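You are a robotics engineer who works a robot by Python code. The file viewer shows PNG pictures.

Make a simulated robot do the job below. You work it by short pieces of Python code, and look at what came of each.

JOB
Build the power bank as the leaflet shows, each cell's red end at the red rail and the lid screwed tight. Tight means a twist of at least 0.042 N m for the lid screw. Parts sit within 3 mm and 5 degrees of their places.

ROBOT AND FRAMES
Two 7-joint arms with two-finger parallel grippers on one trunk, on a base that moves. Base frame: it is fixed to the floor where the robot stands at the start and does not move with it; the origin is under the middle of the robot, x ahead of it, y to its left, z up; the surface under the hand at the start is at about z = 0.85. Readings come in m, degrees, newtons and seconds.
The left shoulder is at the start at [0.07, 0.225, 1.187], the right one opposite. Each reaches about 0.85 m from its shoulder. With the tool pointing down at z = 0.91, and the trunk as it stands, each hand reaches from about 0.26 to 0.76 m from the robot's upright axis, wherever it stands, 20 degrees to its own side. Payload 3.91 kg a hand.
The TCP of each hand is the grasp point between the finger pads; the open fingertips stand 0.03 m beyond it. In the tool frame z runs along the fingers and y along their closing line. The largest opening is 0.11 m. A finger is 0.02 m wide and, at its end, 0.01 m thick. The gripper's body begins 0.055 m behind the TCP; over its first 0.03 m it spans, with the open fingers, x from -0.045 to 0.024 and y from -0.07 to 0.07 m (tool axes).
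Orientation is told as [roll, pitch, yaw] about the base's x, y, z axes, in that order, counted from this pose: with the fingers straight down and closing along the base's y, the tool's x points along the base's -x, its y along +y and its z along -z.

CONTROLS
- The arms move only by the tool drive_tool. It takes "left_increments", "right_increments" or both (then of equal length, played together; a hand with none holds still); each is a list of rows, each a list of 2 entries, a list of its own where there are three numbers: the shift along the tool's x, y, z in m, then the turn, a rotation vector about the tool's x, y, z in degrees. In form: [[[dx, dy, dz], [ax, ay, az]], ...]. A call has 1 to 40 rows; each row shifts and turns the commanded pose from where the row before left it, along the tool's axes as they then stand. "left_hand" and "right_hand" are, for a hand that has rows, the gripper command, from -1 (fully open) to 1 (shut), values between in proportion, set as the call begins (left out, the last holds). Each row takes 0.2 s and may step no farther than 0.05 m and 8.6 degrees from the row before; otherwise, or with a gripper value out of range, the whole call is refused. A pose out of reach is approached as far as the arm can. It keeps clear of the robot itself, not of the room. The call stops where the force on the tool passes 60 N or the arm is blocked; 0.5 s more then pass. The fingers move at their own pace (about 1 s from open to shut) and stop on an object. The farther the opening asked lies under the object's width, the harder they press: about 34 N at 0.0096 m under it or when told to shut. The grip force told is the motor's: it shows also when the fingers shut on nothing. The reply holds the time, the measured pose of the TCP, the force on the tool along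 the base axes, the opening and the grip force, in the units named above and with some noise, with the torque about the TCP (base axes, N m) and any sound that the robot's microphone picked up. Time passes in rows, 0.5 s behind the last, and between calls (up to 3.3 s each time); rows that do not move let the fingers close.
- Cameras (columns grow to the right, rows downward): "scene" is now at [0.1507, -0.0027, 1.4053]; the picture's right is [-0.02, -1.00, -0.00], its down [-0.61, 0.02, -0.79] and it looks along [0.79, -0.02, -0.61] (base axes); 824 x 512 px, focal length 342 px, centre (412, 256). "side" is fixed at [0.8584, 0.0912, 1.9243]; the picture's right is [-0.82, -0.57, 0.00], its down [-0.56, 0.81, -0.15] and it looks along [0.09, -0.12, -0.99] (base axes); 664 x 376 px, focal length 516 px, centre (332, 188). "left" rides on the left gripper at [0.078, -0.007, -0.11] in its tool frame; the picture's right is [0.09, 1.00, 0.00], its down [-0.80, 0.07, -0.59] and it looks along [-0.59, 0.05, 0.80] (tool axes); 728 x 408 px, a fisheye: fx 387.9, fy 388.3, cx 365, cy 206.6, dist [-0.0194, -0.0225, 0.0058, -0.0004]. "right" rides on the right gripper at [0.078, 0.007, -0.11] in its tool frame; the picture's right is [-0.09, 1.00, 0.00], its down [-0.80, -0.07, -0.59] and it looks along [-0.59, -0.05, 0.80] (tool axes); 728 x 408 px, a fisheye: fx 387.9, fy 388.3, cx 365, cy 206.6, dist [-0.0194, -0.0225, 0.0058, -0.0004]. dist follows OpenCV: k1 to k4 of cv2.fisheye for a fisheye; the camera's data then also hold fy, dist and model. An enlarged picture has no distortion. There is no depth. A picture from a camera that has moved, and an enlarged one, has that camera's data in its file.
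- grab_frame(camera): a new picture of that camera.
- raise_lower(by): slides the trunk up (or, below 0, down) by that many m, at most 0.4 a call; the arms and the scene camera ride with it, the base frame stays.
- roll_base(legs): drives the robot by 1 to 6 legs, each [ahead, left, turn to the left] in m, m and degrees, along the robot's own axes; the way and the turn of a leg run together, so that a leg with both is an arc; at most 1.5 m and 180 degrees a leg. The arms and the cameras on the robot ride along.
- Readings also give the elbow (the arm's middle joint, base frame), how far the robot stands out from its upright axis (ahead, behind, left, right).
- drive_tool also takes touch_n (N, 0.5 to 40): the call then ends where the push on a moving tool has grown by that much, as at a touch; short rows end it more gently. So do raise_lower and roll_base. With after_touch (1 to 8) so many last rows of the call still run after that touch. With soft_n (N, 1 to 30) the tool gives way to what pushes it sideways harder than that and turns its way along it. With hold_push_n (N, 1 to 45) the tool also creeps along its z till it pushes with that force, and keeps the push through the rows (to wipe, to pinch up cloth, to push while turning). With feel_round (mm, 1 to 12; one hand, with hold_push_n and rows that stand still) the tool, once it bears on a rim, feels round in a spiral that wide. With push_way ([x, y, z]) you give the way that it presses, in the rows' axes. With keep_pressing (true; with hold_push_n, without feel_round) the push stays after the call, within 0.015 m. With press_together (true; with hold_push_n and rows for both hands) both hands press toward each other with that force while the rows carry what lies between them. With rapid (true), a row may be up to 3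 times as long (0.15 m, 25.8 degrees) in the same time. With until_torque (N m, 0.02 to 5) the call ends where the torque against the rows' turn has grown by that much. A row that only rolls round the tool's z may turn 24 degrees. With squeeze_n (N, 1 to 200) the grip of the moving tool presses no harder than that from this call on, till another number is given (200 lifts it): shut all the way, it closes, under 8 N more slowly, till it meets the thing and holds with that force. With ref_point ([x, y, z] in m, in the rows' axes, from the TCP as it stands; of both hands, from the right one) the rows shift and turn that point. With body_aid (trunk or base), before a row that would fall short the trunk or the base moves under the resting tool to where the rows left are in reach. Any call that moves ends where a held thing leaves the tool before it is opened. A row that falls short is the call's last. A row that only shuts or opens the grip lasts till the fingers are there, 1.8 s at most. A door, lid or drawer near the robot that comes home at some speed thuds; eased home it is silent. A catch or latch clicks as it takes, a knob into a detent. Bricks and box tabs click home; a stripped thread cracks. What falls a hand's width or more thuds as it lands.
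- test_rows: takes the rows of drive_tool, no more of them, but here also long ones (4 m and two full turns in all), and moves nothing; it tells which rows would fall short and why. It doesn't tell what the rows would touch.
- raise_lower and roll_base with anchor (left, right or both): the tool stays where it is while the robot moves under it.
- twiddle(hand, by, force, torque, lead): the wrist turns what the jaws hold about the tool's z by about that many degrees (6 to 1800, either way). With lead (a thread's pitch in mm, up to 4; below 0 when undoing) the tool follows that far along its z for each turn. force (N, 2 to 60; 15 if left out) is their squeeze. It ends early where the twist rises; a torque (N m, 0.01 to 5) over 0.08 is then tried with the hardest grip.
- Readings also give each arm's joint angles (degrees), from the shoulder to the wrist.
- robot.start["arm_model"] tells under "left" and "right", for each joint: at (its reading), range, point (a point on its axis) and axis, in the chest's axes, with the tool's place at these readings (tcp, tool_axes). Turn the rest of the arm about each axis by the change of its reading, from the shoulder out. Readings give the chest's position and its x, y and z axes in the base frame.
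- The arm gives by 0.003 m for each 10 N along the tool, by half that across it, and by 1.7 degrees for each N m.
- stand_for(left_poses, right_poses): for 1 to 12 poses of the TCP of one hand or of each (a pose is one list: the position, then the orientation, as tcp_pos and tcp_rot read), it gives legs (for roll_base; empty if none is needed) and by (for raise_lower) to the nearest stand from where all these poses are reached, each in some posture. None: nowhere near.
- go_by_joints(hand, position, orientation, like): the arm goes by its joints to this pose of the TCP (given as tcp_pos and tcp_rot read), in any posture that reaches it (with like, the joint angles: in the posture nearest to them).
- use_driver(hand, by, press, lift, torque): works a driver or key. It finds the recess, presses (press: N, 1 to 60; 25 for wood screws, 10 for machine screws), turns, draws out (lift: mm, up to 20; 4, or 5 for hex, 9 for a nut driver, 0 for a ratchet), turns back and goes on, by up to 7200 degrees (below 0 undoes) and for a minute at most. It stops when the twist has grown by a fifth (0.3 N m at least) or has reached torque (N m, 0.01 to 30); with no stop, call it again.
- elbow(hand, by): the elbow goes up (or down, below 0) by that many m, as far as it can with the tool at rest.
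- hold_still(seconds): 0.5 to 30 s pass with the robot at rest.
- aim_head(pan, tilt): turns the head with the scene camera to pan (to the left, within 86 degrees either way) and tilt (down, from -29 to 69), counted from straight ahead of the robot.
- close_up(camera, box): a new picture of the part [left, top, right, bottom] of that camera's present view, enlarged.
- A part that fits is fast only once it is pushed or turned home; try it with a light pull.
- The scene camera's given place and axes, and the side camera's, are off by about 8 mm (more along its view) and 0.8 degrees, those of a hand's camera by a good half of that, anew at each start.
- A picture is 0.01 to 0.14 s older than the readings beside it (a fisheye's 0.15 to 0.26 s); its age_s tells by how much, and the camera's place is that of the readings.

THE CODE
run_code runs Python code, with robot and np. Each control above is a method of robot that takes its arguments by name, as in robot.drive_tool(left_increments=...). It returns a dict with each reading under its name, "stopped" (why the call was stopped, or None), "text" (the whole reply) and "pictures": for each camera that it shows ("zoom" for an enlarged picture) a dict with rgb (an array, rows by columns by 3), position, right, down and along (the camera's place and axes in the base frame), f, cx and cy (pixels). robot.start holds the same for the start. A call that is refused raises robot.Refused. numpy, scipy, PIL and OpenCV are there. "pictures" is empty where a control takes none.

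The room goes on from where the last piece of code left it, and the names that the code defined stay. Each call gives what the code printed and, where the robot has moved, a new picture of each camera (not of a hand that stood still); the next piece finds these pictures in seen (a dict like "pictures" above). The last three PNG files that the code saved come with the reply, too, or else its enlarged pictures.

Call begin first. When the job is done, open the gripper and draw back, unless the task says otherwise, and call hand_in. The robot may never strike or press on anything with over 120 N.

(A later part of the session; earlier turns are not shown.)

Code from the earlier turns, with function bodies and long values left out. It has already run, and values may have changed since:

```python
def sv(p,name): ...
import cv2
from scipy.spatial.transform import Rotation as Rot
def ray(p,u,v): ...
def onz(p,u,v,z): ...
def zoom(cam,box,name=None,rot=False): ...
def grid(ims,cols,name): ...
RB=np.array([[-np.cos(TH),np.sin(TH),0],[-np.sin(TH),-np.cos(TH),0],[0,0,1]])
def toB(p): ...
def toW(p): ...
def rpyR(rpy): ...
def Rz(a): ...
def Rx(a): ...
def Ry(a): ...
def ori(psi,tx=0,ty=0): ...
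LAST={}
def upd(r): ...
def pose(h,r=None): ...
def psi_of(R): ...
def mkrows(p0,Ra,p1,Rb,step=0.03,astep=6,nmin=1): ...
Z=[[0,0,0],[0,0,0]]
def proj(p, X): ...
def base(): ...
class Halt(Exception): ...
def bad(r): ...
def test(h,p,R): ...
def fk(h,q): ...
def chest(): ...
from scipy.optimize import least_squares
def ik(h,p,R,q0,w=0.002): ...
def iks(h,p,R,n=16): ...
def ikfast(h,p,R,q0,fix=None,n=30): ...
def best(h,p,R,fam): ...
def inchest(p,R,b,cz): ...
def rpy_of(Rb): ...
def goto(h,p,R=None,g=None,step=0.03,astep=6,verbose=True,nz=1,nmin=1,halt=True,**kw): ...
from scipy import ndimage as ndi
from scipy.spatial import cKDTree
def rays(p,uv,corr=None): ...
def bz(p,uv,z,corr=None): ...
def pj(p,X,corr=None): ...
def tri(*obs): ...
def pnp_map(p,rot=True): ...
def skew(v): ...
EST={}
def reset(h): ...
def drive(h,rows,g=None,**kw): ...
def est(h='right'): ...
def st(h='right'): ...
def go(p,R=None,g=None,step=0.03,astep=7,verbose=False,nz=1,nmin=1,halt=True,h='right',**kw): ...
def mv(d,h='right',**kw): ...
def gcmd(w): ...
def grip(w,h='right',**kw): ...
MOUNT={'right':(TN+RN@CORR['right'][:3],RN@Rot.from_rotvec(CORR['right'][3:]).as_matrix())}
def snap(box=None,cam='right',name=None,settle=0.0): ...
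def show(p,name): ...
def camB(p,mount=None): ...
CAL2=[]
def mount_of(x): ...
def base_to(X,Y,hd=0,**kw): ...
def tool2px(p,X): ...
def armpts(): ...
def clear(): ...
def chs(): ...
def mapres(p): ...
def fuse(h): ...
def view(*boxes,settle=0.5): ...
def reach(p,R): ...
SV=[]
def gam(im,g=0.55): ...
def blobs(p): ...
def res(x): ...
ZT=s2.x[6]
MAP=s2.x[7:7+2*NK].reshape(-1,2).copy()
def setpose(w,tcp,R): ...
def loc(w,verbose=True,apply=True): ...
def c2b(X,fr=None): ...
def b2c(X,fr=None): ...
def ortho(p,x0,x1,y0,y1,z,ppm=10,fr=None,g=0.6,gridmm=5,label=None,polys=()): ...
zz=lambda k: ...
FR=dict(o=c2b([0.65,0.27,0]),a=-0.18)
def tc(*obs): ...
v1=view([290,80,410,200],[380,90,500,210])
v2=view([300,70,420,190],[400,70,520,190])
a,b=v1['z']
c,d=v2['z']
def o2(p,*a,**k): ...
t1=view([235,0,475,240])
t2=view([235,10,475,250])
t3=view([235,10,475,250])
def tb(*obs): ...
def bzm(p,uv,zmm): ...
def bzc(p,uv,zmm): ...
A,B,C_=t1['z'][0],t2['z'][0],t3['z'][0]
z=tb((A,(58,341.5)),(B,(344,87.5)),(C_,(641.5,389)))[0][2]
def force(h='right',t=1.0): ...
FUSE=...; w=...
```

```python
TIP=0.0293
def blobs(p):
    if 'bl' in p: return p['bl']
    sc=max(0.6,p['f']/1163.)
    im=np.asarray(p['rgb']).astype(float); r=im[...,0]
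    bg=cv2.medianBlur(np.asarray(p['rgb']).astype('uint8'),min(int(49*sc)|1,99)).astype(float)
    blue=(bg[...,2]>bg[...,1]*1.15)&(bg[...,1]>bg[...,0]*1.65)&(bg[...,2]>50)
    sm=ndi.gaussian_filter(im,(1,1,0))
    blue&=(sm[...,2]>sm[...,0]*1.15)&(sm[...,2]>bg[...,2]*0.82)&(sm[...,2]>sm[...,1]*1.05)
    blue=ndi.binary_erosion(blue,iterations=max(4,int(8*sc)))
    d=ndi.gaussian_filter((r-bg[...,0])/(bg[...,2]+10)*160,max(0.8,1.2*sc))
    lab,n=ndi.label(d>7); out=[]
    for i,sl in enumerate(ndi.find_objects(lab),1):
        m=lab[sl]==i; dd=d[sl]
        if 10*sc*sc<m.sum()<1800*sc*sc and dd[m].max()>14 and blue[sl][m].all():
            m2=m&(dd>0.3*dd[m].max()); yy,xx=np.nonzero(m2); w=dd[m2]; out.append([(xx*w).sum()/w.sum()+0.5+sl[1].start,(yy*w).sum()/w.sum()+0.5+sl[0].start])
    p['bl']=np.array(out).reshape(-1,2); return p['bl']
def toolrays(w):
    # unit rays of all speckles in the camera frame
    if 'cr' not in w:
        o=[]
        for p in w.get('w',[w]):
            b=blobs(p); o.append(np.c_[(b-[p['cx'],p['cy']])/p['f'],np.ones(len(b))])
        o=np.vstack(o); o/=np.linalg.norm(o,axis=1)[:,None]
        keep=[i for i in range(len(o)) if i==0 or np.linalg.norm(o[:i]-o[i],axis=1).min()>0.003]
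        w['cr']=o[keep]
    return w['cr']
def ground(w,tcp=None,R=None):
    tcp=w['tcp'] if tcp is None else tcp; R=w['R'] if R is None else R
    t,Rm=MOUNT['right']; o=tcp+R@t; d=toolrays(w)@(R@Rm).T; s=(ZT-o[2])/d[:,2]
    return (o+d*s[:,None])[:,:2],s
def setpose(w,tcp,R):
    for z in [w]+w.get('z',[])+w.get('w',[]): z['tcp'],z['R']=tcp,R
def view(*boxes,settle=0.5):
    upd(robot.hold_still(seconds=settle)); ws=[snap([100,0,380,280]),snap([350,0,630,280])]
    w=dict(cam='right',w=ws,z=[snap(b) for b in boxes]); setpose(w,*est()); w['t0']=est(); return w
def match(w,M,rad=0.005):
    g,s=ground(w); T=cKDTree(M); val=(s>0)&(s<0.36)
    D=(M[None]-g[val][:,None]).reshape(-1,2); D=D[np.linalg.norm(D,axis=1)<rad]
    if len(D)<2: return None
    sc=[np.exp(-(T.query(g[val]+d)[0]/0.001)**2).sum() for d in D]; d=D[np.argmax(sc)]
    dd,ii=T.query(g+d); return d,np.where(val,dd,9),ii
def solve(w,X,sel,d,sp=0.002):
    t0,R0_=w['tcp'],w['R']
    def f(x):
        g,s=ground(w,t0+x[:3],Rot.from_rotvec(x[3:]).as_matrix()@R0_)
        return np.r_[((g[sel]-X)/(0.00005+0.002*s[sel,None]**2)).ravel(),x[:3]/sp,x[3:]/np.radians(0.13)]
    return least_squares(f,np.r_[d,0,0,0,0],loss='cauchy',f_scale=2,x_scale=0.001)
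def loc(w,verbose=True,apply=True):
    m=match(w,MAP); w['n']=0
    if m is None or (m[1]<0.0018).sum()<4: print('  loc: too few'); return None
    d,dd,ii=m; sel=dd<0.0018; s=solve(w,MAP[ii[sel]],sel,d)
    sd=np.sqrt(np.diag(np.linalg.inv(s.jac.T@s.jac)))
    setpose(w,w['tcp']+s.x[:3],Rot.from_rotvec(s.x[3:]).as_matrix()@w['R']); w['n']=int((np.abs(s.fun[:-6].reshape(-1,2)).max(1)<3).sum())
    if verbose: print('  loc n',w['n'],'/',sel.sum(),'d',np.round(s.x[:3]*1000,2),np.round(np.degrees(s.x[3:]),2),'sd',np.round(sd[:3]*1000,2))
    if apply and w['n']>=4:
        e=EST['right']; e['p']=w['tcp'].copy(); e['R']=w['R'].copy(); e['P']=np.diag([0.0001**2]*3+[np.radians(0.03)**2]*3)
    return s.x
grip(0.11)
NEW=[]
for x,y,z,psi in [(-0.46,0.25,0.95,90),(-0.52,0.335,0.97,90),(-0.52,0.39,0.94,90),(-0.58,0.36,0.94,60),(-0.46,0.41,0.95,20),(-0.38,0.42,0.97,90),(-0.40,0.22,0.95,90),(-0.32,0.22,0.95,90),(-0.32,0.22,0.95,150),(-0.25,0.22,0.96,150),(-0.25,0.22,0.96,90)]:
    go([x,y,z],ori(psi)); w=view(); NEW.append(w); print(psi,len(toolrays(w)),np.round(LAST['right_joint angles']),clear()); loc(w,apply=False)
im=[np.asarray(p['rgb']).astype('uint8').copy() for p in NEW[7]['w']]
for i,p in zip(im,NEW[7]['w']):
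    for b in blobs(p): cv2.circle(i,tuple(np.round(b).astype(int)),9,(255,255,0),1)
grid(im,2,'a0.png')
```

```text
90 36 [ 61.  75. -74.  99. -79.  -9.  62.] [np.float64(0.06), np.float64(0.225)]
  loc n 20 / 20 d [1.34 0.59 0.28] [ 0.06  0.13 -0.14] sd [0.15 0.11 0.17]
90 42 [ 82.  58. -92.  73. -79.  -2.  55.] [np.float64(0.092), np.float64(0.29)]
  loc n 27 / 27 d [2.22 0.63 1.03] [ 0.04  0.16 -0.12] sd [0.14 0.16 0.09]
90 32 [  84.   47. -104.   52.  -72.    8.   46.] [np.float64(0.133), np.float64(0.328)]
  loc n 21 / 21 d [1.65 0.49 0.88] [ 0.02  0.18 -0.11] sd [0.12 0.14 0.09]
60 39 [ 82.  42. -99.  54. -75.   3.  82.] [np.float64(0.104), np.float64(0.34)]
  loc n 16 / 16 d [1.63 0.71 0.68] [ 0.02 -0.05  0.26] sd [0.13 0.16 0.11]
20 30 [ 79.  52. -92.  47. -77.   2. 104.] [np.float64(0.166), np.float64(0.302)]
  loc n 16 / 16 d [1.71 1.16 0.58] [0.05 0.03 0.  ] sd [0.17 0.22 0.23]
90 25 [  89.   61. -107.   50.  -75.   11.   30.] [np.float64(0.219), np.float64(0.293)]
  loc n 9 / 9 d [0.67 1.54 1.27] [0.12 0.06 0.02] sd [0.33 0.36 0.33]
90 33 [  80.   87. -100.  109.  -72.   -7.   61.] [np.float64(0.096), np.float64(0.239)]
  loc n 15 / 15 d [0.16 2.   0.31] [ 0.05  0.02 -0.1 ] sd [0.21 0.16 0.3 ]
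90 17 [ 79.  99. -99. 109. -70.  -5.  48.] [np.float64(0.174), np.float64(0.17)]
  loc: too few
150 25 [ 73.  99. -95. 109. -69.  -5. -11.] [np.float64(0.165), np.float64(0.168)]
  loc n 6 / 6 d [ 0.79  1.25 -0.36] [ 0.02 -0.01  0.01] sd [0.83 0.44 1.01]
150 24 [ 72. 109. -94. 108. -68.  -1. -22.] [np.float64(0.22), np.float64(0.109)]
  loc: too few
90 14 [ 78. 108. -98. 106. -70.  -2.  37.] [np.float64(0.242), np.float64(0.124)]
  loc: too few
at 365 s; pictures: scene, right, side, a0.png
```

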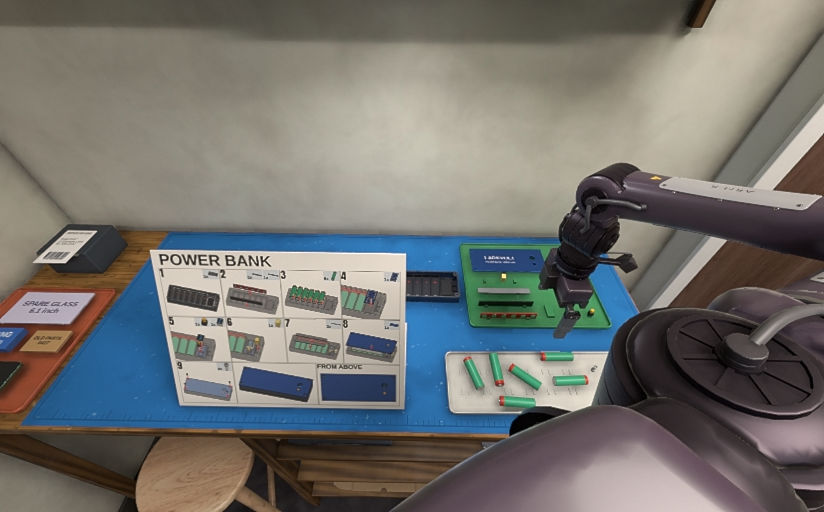

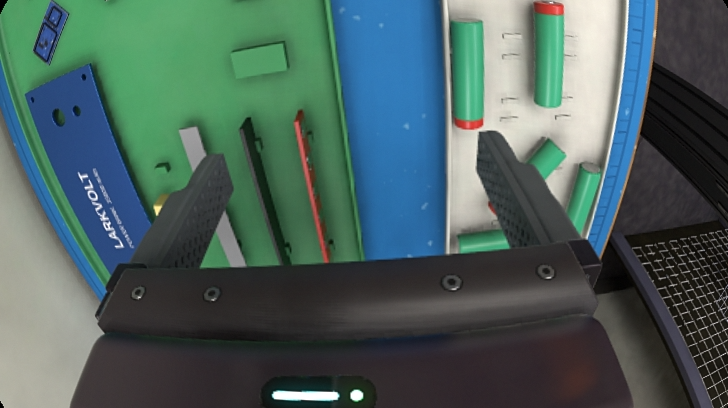

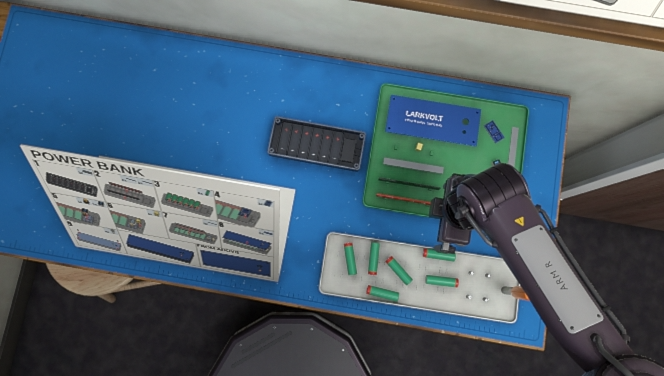

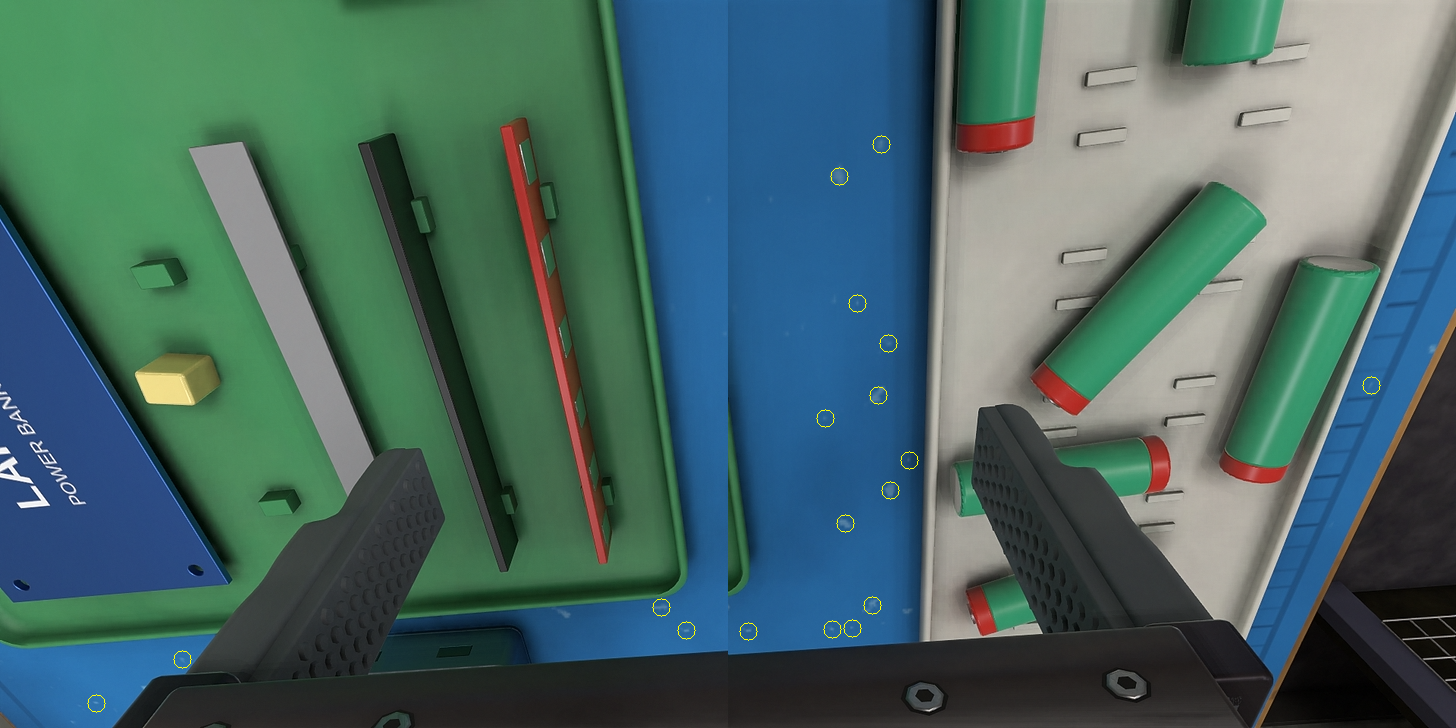

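```python
from scipy.sparse import lil_matrix
def rebuild(views,M0):
    M=[m for m in M0]; obs=[]
    for v,w in enumerate(views):
        w.pop('cr',None)
        m=match(w,np.array(M),0.004)
        if m is not None and (m[1]<0.0015).sum()>=3:
            d,dd,ii=m; sel=dd<0.0015; s=solve(w,np.array(M)[ii[sel]],sel,d,0.001)
            g,sr=ground(w,w['tcp']+s.x[:3],Rot.from_rotvec(s.x[3:]).as_matrix()@w['R'])
        else: g,sr=ground(w)
        dd,ii=cKDTree(np.array(M)).query(g)
        for j in range(len(g)):
            if not(0<sr[j]<0.33 and 0.16<g[j,1]<0.50 and -0.8<g[j,0]<-0.01): continue
            if dd[j]<0.0014: obs.append((v,j,ii[j]))
            elif dd[j]>0.0022: M.append(g[j]); obs.append((v,j,len(M)-1))
    obs=np.array(obs); cnt=np.bincount(obs[:,2],minlength=len(M)); keep=np.nonzero(cnt>=2)[0]; idx=-np.ones(len(M),int); idx[keep]=np.arange(len(keep))
    obs=obs[idx[obs[:,2]]>=0]; obs[:,2]=idx[obs[:,2]]; NK=len(keep);NV=len(views)
    ov=[obs[obs[:,0]==v] for v in range(NV)]; obs=np.vstack(ov)
    def res(x):
        X=x[:2*NK].reshape(-1,2); dv=x[2*NK:].reshape(NV,6); o=[]
        for v,w in enumerate(views):
            g,s=ground(w,w['tcp']+dv[v,:3],Rot.from_rotvec(dv[v,3:]).as_matrix()@w['R']); j=ov[v][:,1]
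            o.append(((g[j]-X[ov[v][:,2]])/(0.00005+0.002*s[j,None]**2)).ravel())
        o.append((dv/np.array([0.0007]*3+[np.radians(0.12)]*3)).ravel())
        return np.concatenate(o)
    S=lil_matrix((2*len(obs)+6*NV,2*NK+6*NV),dtype=int)
    for n,(v,j,k) in enumerate(obs):
        S[2*n:2*n+2,2*k:2*k+2]=1; S[2*n:2*n+2,2*NK+6*v:2*NK+6*v+6]=1
    for i in range(6*NV): S[2*len(obs)+i,2*NK+i]=1
    s=least_squares(res,np.r_[np.array(M)[keep].ravel(),np.zeros(6*NV)],jac_sparsity=S,loss='soft_l1',x_scale=0.001,max_nfev=60)
    r=np.abs(s.fun[:2*len(obs)]).reshape(-1,2).max(1); good=np.array([np.median(r[obs[:,2]==k])<2.0 for k in range(NK)])
    dv=s.x[2*NK:].reshape(NV,6)
    for v,w in enumerate(views): setpose(w,w['tcp']+dv[v,:3],Rot.from_rotvec(dv[v,3:]).as_matrix()@w['R'])
    print('map',NK,good.sum(),'obs',len(obs),'med',np.median(r))
    return s.x[:2*NK].reshape(-1,2)[good]
ALLV=CAL2+SV+[v1,v2]+NEW+[t1,t2,t3]
old=MAP.copy(); MAP=rebuild(ALLV,MAP); MAP=rebuild(ALLV,MAP)
dd,ii=cKDTree(MAP).query(old); print(np.median(MAP[ii]-old,axis=0)*1000,np.median(dd)*1000)
# case pose from holes: circle fit of the bosses' outer edge
HOLES=np.array([[89.35,32.5],[89.35,-32.5],[-89.35,32.5],[-89.35,-32.5]])
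from scipy.ndimage import map_coordinates
def samp(p,Xc,fr=None,ch=None):
    uv=pj(p,c2b(Xc.reshape(-1,3),fr))-0.5; im=np.asarray(p['rgb']).astype(float)
    im=im[...,0] if ch is None else ch(im)
    return map_coordinates(im,[uv[:,1],uv[:,0]],order=1,cval=np.nan).reshape(Xc.shape[:-1])
def ring(p,c,z=22,r=5.0,rad=2.0,sign=1,ch=None,fr=None):
    th=np.linspace(0,2*np.pi,48,endpoint=False); u=np.c_[np.cos(th),np.sin(th)]; c=np.array(c,float)
    for stp,R_ in((0.25,rad),(0.05,0.3)):
        g=np.arange(-R_,R_+1e-6,stp); D=np.array(np.meshgrid(g,g)).reshape(2,-1).T+c
        def S(rr): P_=D[:,None]+rr*u[None]; return samp(p,np.concatenate([P_,np.full(P_.shape[:2]+(1,),z)],2),fr,ch)
        sc=np.clip(sign*(S(r-0.25)-S(r+0.25)),-10,35).mean(1)
        if np.all(np.isnan(sc)): return None
        k=np.nanargmax(sc); c=D[k]
    return c,sc[k]
for k in(2,3,11,5,6,9):
    print(k,[ (np.round(o[0],2),round(o[1])) for o in [ring(zz(k),h) for h in HOLES] if o is not None])
print(toB(LAST['right_elbow'])); r=upd(robot.elbow(hand='right',by=0.08)); st(); print(toB(LAST['right_elbow']),clear())
```

```text
map 84 84 obs 819 med 0.15286729044572225
map 84 84 obs 819 med 0.14487842205282736
[-0.018  -0.0212] 0.03787547043666662
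2 [(array([89.05, 32.55]), 25), (array([ 89.1, -32.5]), 30)]
3 [(array([89.05, 32.2 ]), 24), (array([ 89.05, -32.95]), 34)]
11 [(array([89.35, 32.75]), 28), (array([ 89.25, -32.3 ]), 31)]
5 [(array([-89.45,  32.3 ]), 26), (array([-89.4 , -32.75]), 27)]
6 [(array([-88.9,  32.5]), 30), (array([-88.85, -32.8 ]), 33)]
9 [(array([-89.2,  32.6]), 28), (array([-89.2 , -32.35]), 24)]
[-0.0968 -0.0058  1.3259]
R p [-249.8  219.8  960. ] rd [1.2 0.3 0.8] rot [-0.01 -0.03 89.98] F [-0.1  0.8 -0.5] open 109.8 grip 0.1 q [ 25 112 -63 109 -50   8  46]
[-0.1267  0.0243  1.4016] [np.float64(0.241), np.float64(0.124)]
at 367 s; pictures: scene, side
```

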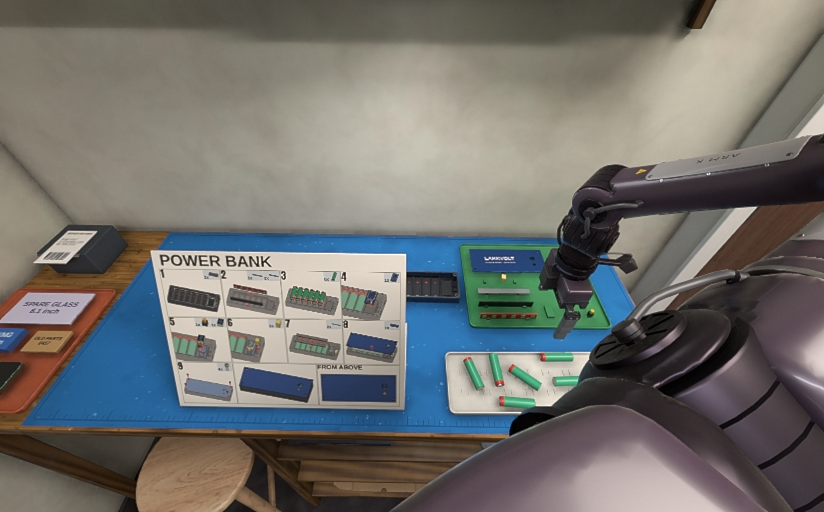

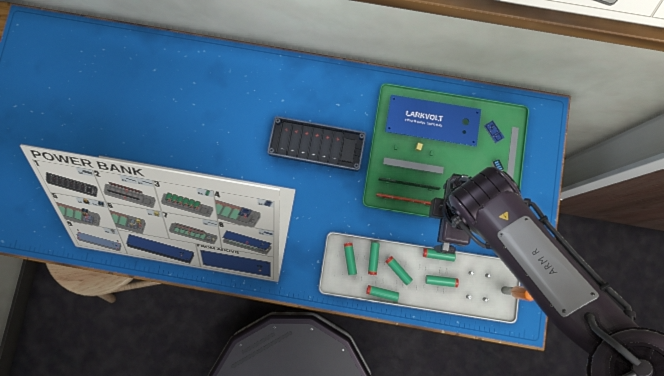

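```python
HOLES=np.array([[89.2,32.5],[89.2,-32.5],[-89.2,32.5],[-89.2,-32.5]]); ZH=22.4
X,e=tb((A,(58,341.5)),(B,(344,87.5)),(C_,(641.5,389))); print('red R',X,e); zr=X[2]
print('blk R',tb((A,(107.5,506.5)),(B,(131,110)),(C_,(651.5,201))))
print('red foot',tb((A,(80,302)),(B,(356,66))))
red=bzm(B,[(344,87.5),(413,697)],zr); blk=bzm(B,[(131,110),(267.5,708.5)],zr); print(red,blk)
def servo(p,R,*boxes,tol=0.25,ztol=0.4,atol=0.1,n=7,gain=0.85,verbose=True,**kw):
    global FUSE
    p=np.array(p,float); log=[]
    for i in range(n):
        w=view(); x=loc(w,False)
        if x is None: break
        e=(p-w['tcp'])*1000; a=Rot.from_matrix(R@w['R'].T).as_rotvec(); log.append(np.round(np.r_[e,np.degrees(a[2])],2).tolist())
        if (np.abs(e[:2]).max()<tol and abs(e[2])<ztol and abs(np.degrees(a[2]))<atol and np.degrees(np.abs(a[:2])).max()<0.25) or i==n-1: break
        g=1 if np.linalg.norm(e)>2 else gain
        FUSE=False
        try: go(w['tcp']+e/1000*g,Rot.from_rotvec(a*g).as_matrix()@w['R'],step=0.004,**kw)
        finally: FUSE=True
    if verbose: print('  servo n',w['n'],log)
    w['z']=[snap(b) for b in boxes]; setpose(w,w['tcp'],w['R'])
    return w
def B_(x,y,ztip): return np.array([x/1000,y/1000,ZT+ztip/1000+TIP])
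ang=np.degrees(np.arctan2(*(red[0]-red[1])[[1,0]])); c=red.mean(0); print(c,ang)
go(B_(c[0],c[1],50),ori(90+ang),g=gcmd(0.016))
go(B_(c[0],c[1],27),step=0.01)
w=servo(B_(c[0],c[1],27),ori(90+ang),[250,0,470,220]); st(); show(w['z'][0],'a0.png')
```

```text
red R [-252.4  253.1   21.8] [0.12 0.14 0.11]
blk R (array([-252.7,  287. ,   21.8]), array([0.08, 0.13, 0.11]))
red foot (array([-252.2,  251.6,    4.3]), array([0.02, 0.02]))
[[-252.5  253.1   21.8]
 [-379.8  251.6   21.8]] [[-252.9  287.    21.8]
 [-380.4  285.5   21.8]]
[-316.15  252.35   21.8 ] 0.6750957739687329
  servo n 9 [[-0.76, -0.23, 0.72, 0.33], [0.7, -1.12, -0.47, -0.07], [-0.49, 0.27, -0.49, -0.06], [-0.26, 0.12, 0.39, -0.07], [-0.02, -0.15, 0.28, -0.06]]
R p [-316.1  252.5  908.8] rd [ 0.6  0.5 -0.3] rot [ 0.06  0.03 90.74] F [ 0.2 -0.1 -1.1] open 16.8 grip 0.1 q [ 23  93 -53  98 -60  -2  45]
at 376 s; pictures: scene, right, side, a0.png
```

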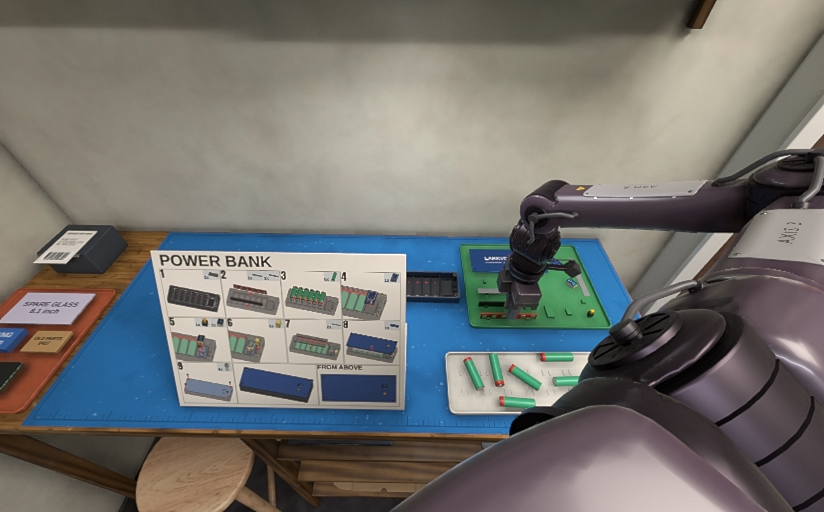

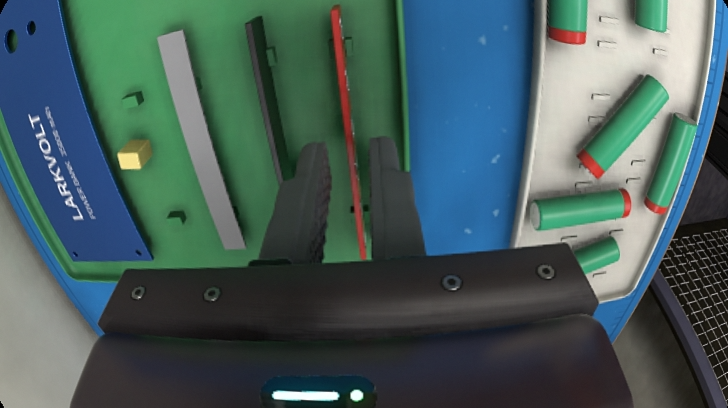

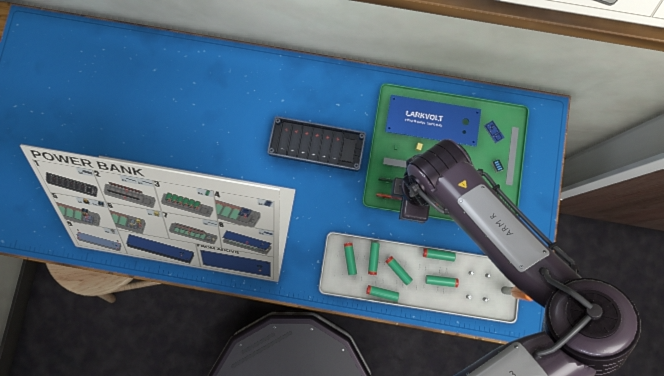

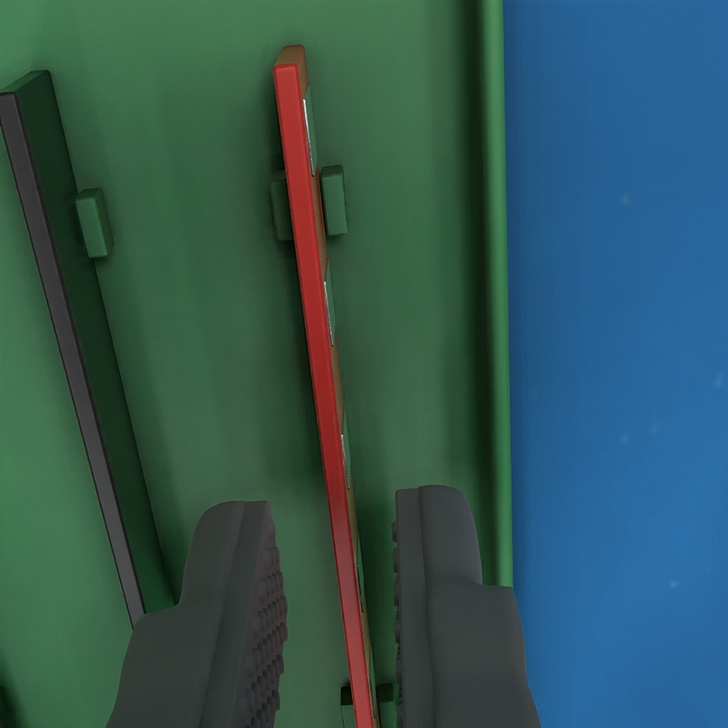

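```python
go(B_(c[0],c[1],18.2),step=0.003)
w=servo(B_(c[0],c[1],18.1),ori(90+ang),tol=0.3,ztol=0.3)
grip(0,squeeze_n=15); st()
g0=view([290,0,410,120],[290,80,410,200]); loc(g0)
mv([0,0,10],step=0.003); mv([0,0,30],step=0.008); st()
g1=view([290,0,410,120],[290,80,410,200]); loc(g1)
grid([g0['z'][0]['rgb'],g1['z'][0]['rgb']],2,'a0.png')
```

```text
servo n 9 [[0.65, 0.34, -0.43, -0.06], [-0.14, 0.27, 0.44, 0.04], [0.21, -0.02, 0.22, 0.02]]
R p [-316.3  252.4  899.9] rd [0.8 1.  0.5] rot [-0.08 -0.01 90.66] F [ 1.5 -0.9  2. ] open 2.3 grip 14.7 q [ 23  91 -53  98 -60  -3  45]
  loc n 9 / 9 d [-0.48  0.19  0.83] [-0.01 -0.04 -0.01] sd [0.14 0.14 0.3 ]
R p [-316.8  252.6  940.8] rd [ 1.3 -0.   1.8] rot [-0.11  0.   90.65] F [ 0.7  0.5 -0.4] open 2.3 grip 14.5 q [ 25  96 -51 102 -64   0  47]
  loc n 12 / 12 d [0.44 0.56 0.05] [-0.06 -0.03  0.04] sd [0.17 0.17 0.27]
at 386 s; pictures: scene, right, side, a0.png
```

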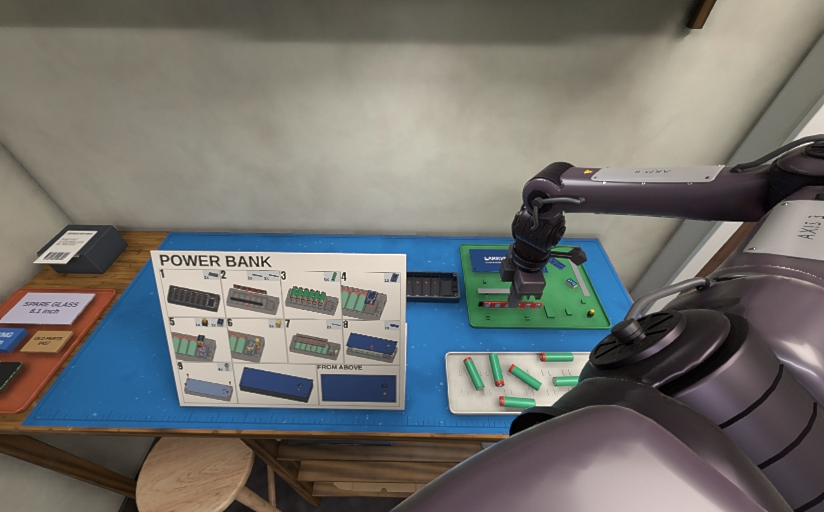

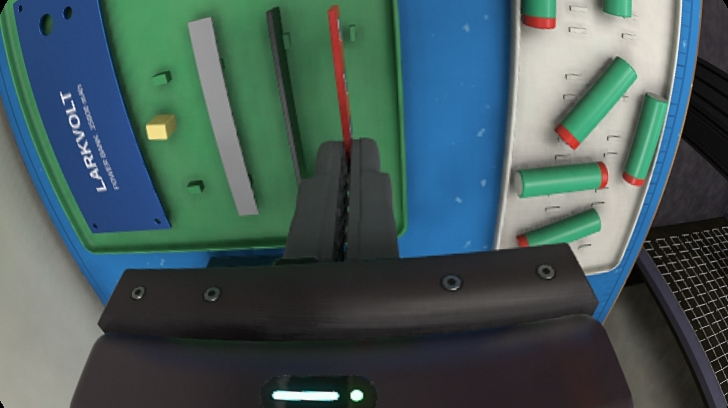

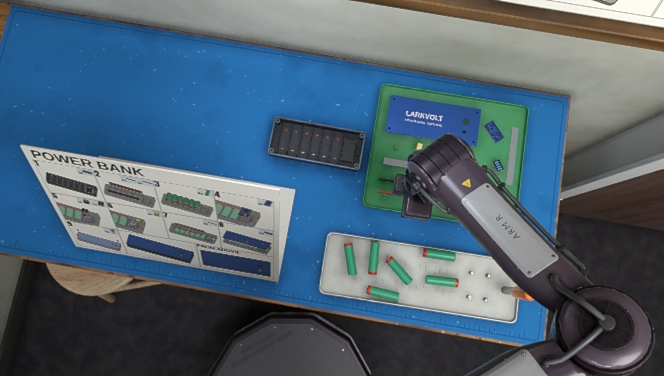

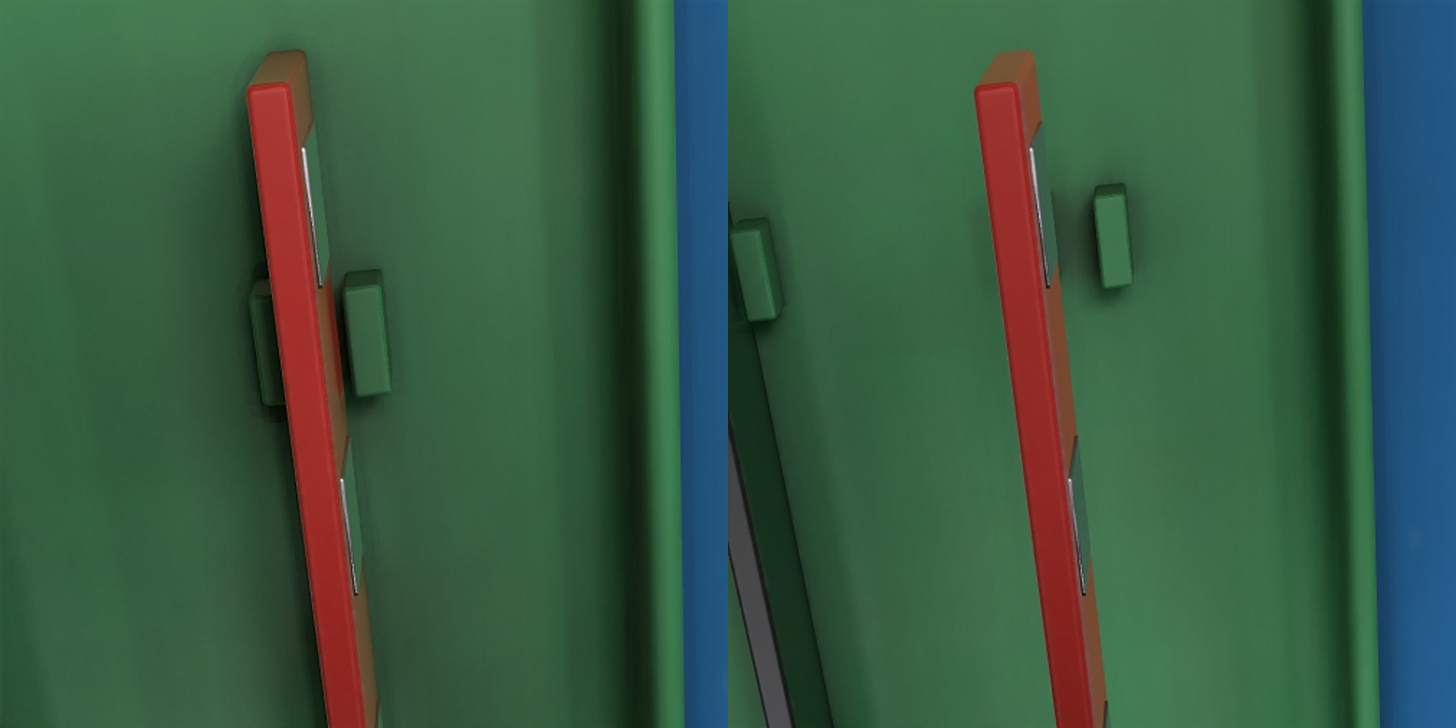

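```python
def tz(p,uv,zmm):
    t,Rm=MOUNT['right']; uv=np.atleast_2d(np.array(uv,float)); d=np.c_[(uv-[p['cx'],p['cy']])/p['f'],np.ones(len(uv))]@Rm.T
    return np.round((t+d*((zmm/1000-t[2])/d[:,2])[:,None])*1000,2)
zt=(g0['tcp'][2]-ZT)*1000-21.8; print(zt)
q=g1['z'][0]
print(tz(q,[(247,88),(290,84),(268,84),(329,727),(371,727)],zt)); print(tz(q,[(270,52),(306,51)],zt+18))
def tp(p,Xmm): return pj(p,p['tcp']+np.atleast_2d(np.array(Xmm,float))/1000@p['R'].T)
def overlay(p,lines,g=0.7,col=(255,0,255)):
    im=gam(p['rgb'],g).copy()
    for L_ in lines:
        pts,cl=(L_ if isinstance(L_,tuple) else (L_,col))
        uv=pj(p,np.array(pts)); cv2.polylines(im,[np.round((uv-0.5)*16).astype(np.int32)],False,cl,1,cv2.LINE_AA,4)
    return im
def rect(x0,x1,y0,y1,z): return c2b([[x0,y0,z],[x1,y0,z],[x1,y1,z],[x0,y1,z],[x0,y0,z]])
def C_t(x,y,ztip): return c2b([x,y,ztip])+[0,0,TIP]
def oc(psi): return ori(psi+FR['a'])
go(C_t(-14.6,34.85,58),oc(90),step=0.015)
go(C_t(-14.6,34.85,31),step=0.006)
w=servo(C_t(-14.6,34.85,30.5),oc(90),[290,0,410,120],[240,0,480,240]); st()
grid([overlay(z,[rect(-79,49.8,33.0,36.6,12.5)]) for z in w['z']],2,'a0.png')
print(ring(w['w'][0],HOLES[0],ZH),ring(w['w'][1],HOLES[1],ZH),ring(w['w'][1],HOLES[3],ZH))
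```

```text
26.210193709948076
[[64.69 -1.52 26.21]
 [64.68  1.28 26.21]
 [64.81 -0.14 26.21]
 [20.46 -1.57 26.21]
 [20.18  1.71 26.21]]
[[64.73 -1.27 44.21]
 [64.57  1.33 44.21]]
  servo n 23 [[-0.18, 0.83, -2.1, 0.05], [-0.46, 0.41, 0.76, 0.05], [0.18, 0.05, 0.72, 0.05], [-0.63, -0.95, -0.37, 0.06], [-0.44, 0.55, 0.31, 0.07], [0.27, -0.08, 0.04, -0.43], [-0.04, 0.66, -0.02, 0.06]]
R p [-534.2  369.9  912.6] rd [-0.4 -0.  -0.1] rot [-0.02 -0.26 89.76] F [ 0.3  0.7 -0.4] open 2.3 grip 15.0 q [ 73  47 -86  53 -76  -4  45]
None None (array([-87.25, -34.75]), np.float64(2.0336678783885938))
at 398 s; pictures: scene, right, side, a0.png
```

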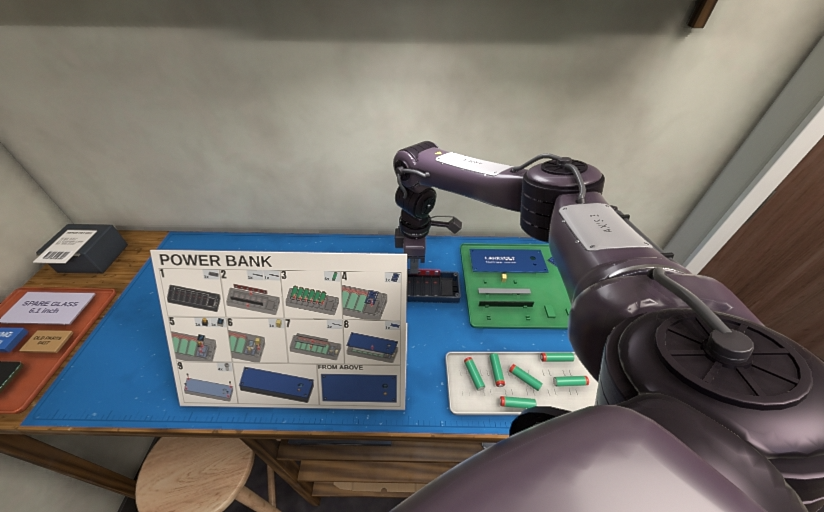

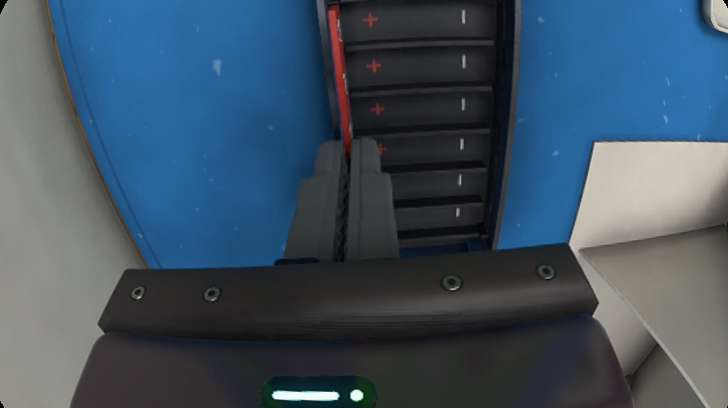

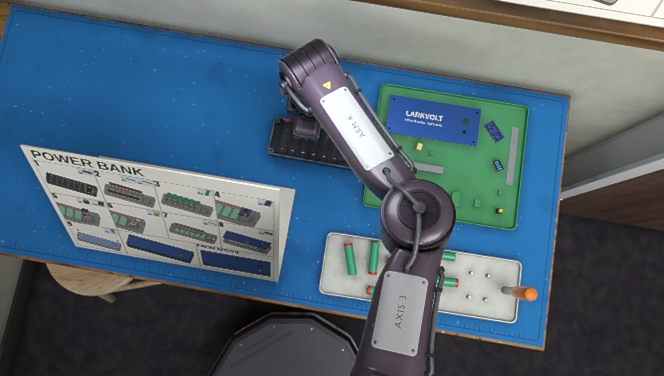

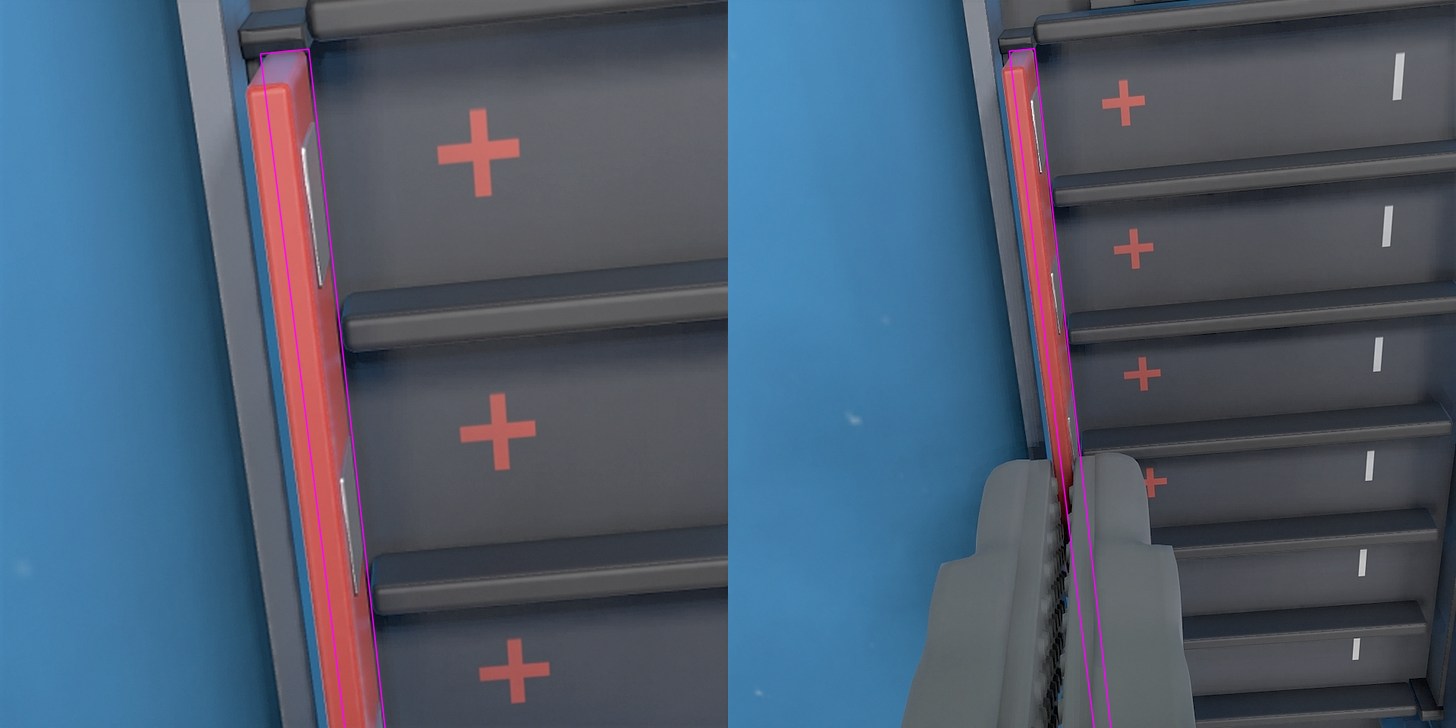

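```python
def where(w): 
    return np.round(np.r_[b2c(w['tcp']-[0,0,TIP]),psi_of(w['R'])-[0,0,FR['a']]],2)
FUSE=False
for d in ([0,0,0],[0,0,0],[0,0,0],[-0.3,0,0],[-0.3,0,0],[0,0.3,0],[0,0.3,0],[0,0,0],[0,0,0.5],[0,0,-0.5],[0,0,-0.5],[0,0,-0.5]):
    R=est()[1]; drive('right',[[(R.T@np.array(d)/1000).tolist(),[0,0,0]],Z]); w=view(); loc(w,False); print(d,where(w),np.round(LAST['right_joint angles'],1))
FUSE=True
show(snap([290,0,410,120]),'a0.png')
```

```text
[0, 0, 0] [-14.66  34.16  30.55  -0.02  -0.28  89.94] [ 73.   46.9 -86.2  52.7 -75.7  -4.2  44.6]
[0, 0, 0] [-14.62  34.17  30.56  -0.02  -0.27  89.94] [ 73.   46.9 -86.2  52.7 -75.7  -4.2  44.6]
[0, 0, 0] [-14.61  34.18  30.56  -0.02  -0.27  89.94] [ 73.   46.9 -86.2  52.7 -75.7  -4.2  44.6]
[-0.3, 0, 0] [-14.62  34.17  30.56  -0.01  -0.27  89.95] [ 73.   46.9 -86.2  52.7 -75.7  -4.2  44.6]
[-0.3, 0, 0] [-15.54  33.82  30.19  -0.01  -0.26  89.94] [ 73.   46.8 -86.2  52.6 -75.6  -4.2  44.7]
[0, 0.3, 0] [-15.25  34.23  30.24  -0.02  -0.28  89.94] [ 73.   46.8 -86.2  52.5 -75.6  -4.2  44.6]
[0, 0.3, 0] [-15.22  34.22  30.19  -0.03  -0.27  89.94] [ 73.   46.8 -86.2  52.5 -75.6  -4.2  44.6]
[0, 0, 0] [-15.24  34.23  30.21  -0.02  -0.27  89.94] [ 73.   46.8 -86.2  52.5 -75.6  -4.2  44.6]
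[0, 0, 0.5] [-15.97  34.49  30.25  -0.02  -0.27  89.96] [ 73.   46.6 -86.2  52.3 -75.6  -4.1  44.5]
[0, 0, -0.5] [-15.59  34.87  30.36  -0.02  -0.28  89.95] [ 73.   46.6 -86.2  52.2 -75.6  -4.1  44.4]
[0, 0, -0.5] [-15.36  35.12  29.35  -0.02  -0.27  89.95] [ 72.9  46.5 -86.2  52.  -75.5  -4.1  44.3]
[0, 0, -0.5] [-15.23  35.22  29.38  -0.01  -0.27  89.94] [ 73.   46.5 -86.2  52.  -75.5  -4.1  44.3]
at 411 s; pictures: scene, side, a0.png
```

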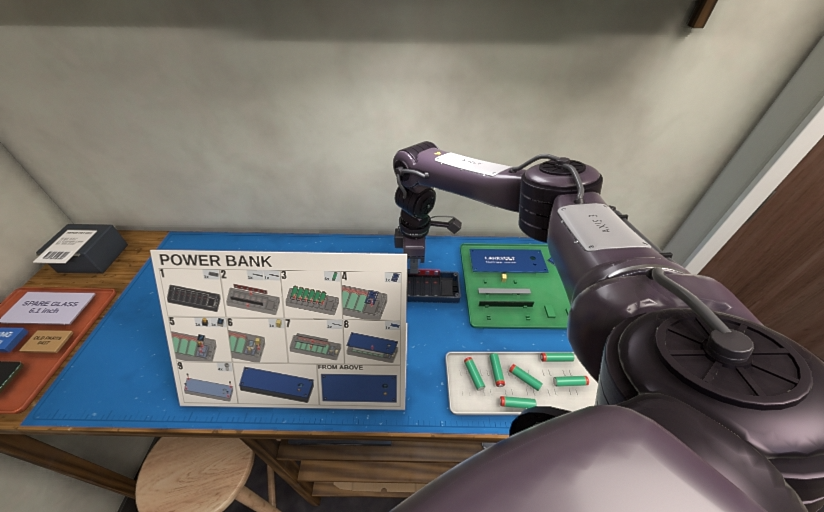

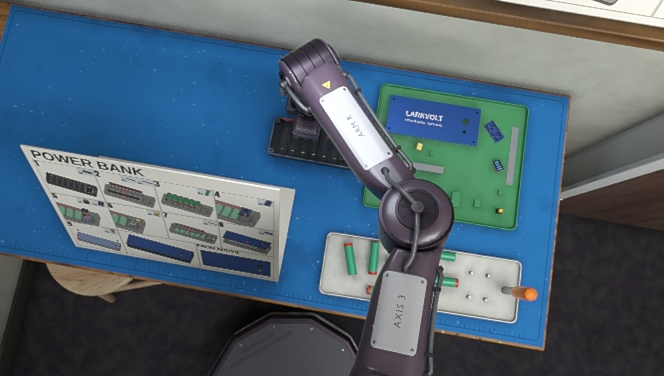

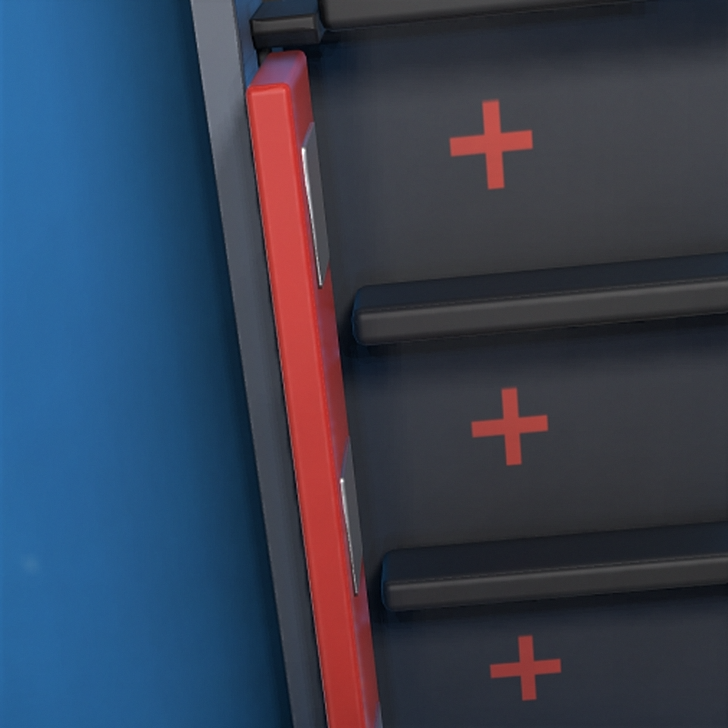

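```python
def step(dc,da=None,**kw):
    # dc: mm in case axes; da: rotation vector, bench axes, rad
    global FUSE
    R=est()[1]; d=Rz(FR['a'])@np.array(dc,float)/1000
    FUSE=False
    try: r=drive('right',[[(R.T@d).tolist(),[0,0,0] if da is None else np.degrees(R.T@da).tolist()],Z],**kw)
    finally: FUSE=True
    return r
def look(*boxes,settle=0.6):
    w=view(*boxes,settle=settle); w['F']=RB.T@np.array(LAST['right_ft_force']); w['T']=RB.T@np.array(LAST['right_wrist_torque']); w['ok']=loc(w,False) is not None; return w
def descend(xy,zend,R,dz=0.7,tol=0.3,fmax=2.2,gain=0.6,n=30,atol=0.15,box=None,quiet=False):
    for i in range(n):
        w=look(*([box] if box else [])); c=where(w); t=np.array(xy(c[2]) if callable(xy) else xy); e=t-c[:2]
        a=Rot.from_matrix(R@w['R'].T).as_rotvec()
        if not quiet or w['F'][2]>fmax: print('  ',c[:3],c[5],np.round(w['F'],1),w['n'])
        if not w['ok'] or w['F'][2]>fmax or np.abs(w['F'][:2]).max()>fmax+1.5 or c[2]<zend+0.25: break
        good=np.all(np.abs(e)<tol) and abs(np.degrees(a[2]))<atol*1.6
        da=a*0.6 if abs(np.degrees(a[2]))>atol or np.degrees(np.abs(a[:2])).max()>0.4 else None
        step([e[0]*gain,e[1]*gain,-min(dz,c[2]-zend+0.1) if good else 0],da)
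    if quiet: print('   end',c,np.round(w['F'],1),'steps',i)
    return w
w=descend(lambda z:(-15.3,34.7 if z>27 else 34.85),23.2,oc(90),tol=0.35,box=[290,0,410,120])
grid([w['z'][0]['rgb'],gam(snap([240,0,480,240])['rgb'])],2,'a0.png')
```

```text
[-15.25  35.22  29.38] 89.94 [-0.2 -0.2  0.1] 23
   [-15.28  35.21  29.37] 89.94 [-0.4 -0.2 -0.4] 23
   [-15.24  35.2   29.38] 89.94 [ 0.4 -1.1 -0.5] 23
   [-14.85  34.56  29.41] 89.94 [ 0.4 -0.2 -0.2] 23
   [-15.61  34.82  29.47] 89.95 [-0.6  0.3 -0.5] 23
   [-15.14  34.17  29.49] 89.94 [-0.4  0.4  0.2] 23
   [-15.88  34.41  28.54] 89.96 [ 0.  -0.2 -0.3] 23
   [-15.4   33.79  28.52] 89.94 [-0.4  0.1  0. ] 23
   [-15.24  35.04  28.62] 89.95 [0.3 0.5 0.1] 23
   [-15.12  34.46  28.05] 89.99 [-0.2  0.2  1.3] 23
   [-15.08  34.39  27.71] 89.95 [-0.6 -0.4 -0.7] 23
   [-14.97  35.57  27.02] 89.91 [-0.4 -1.   0.6] 23
   [-15.46  34.91  27.03] 89.93 [-0.2  0.4 -0.4] 23
   [-15.31  35.01  26.15] 89.94 [-0.7 -0.7  0. ] 23
   [-15.    35.14  25.31] 89.92 [-0.1 -1.5  0.8] 23
   [-15.67  34.42  25.36] 89.95 [-0.2  0.4 -1.1] 23
   [-15.33  34.73  24.34] 89.95 [-0.2 -0.2 -0.8] 23
   [-15.25  34.8   24.38] 89.95 [ 0.3  0.3 -0.3] 23
   [-14.99  35.06  23.41] 89.94 [ 0.5  0.5 -0.3] 22
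at 431 s; pictures: scene, right, side, a0.png
```

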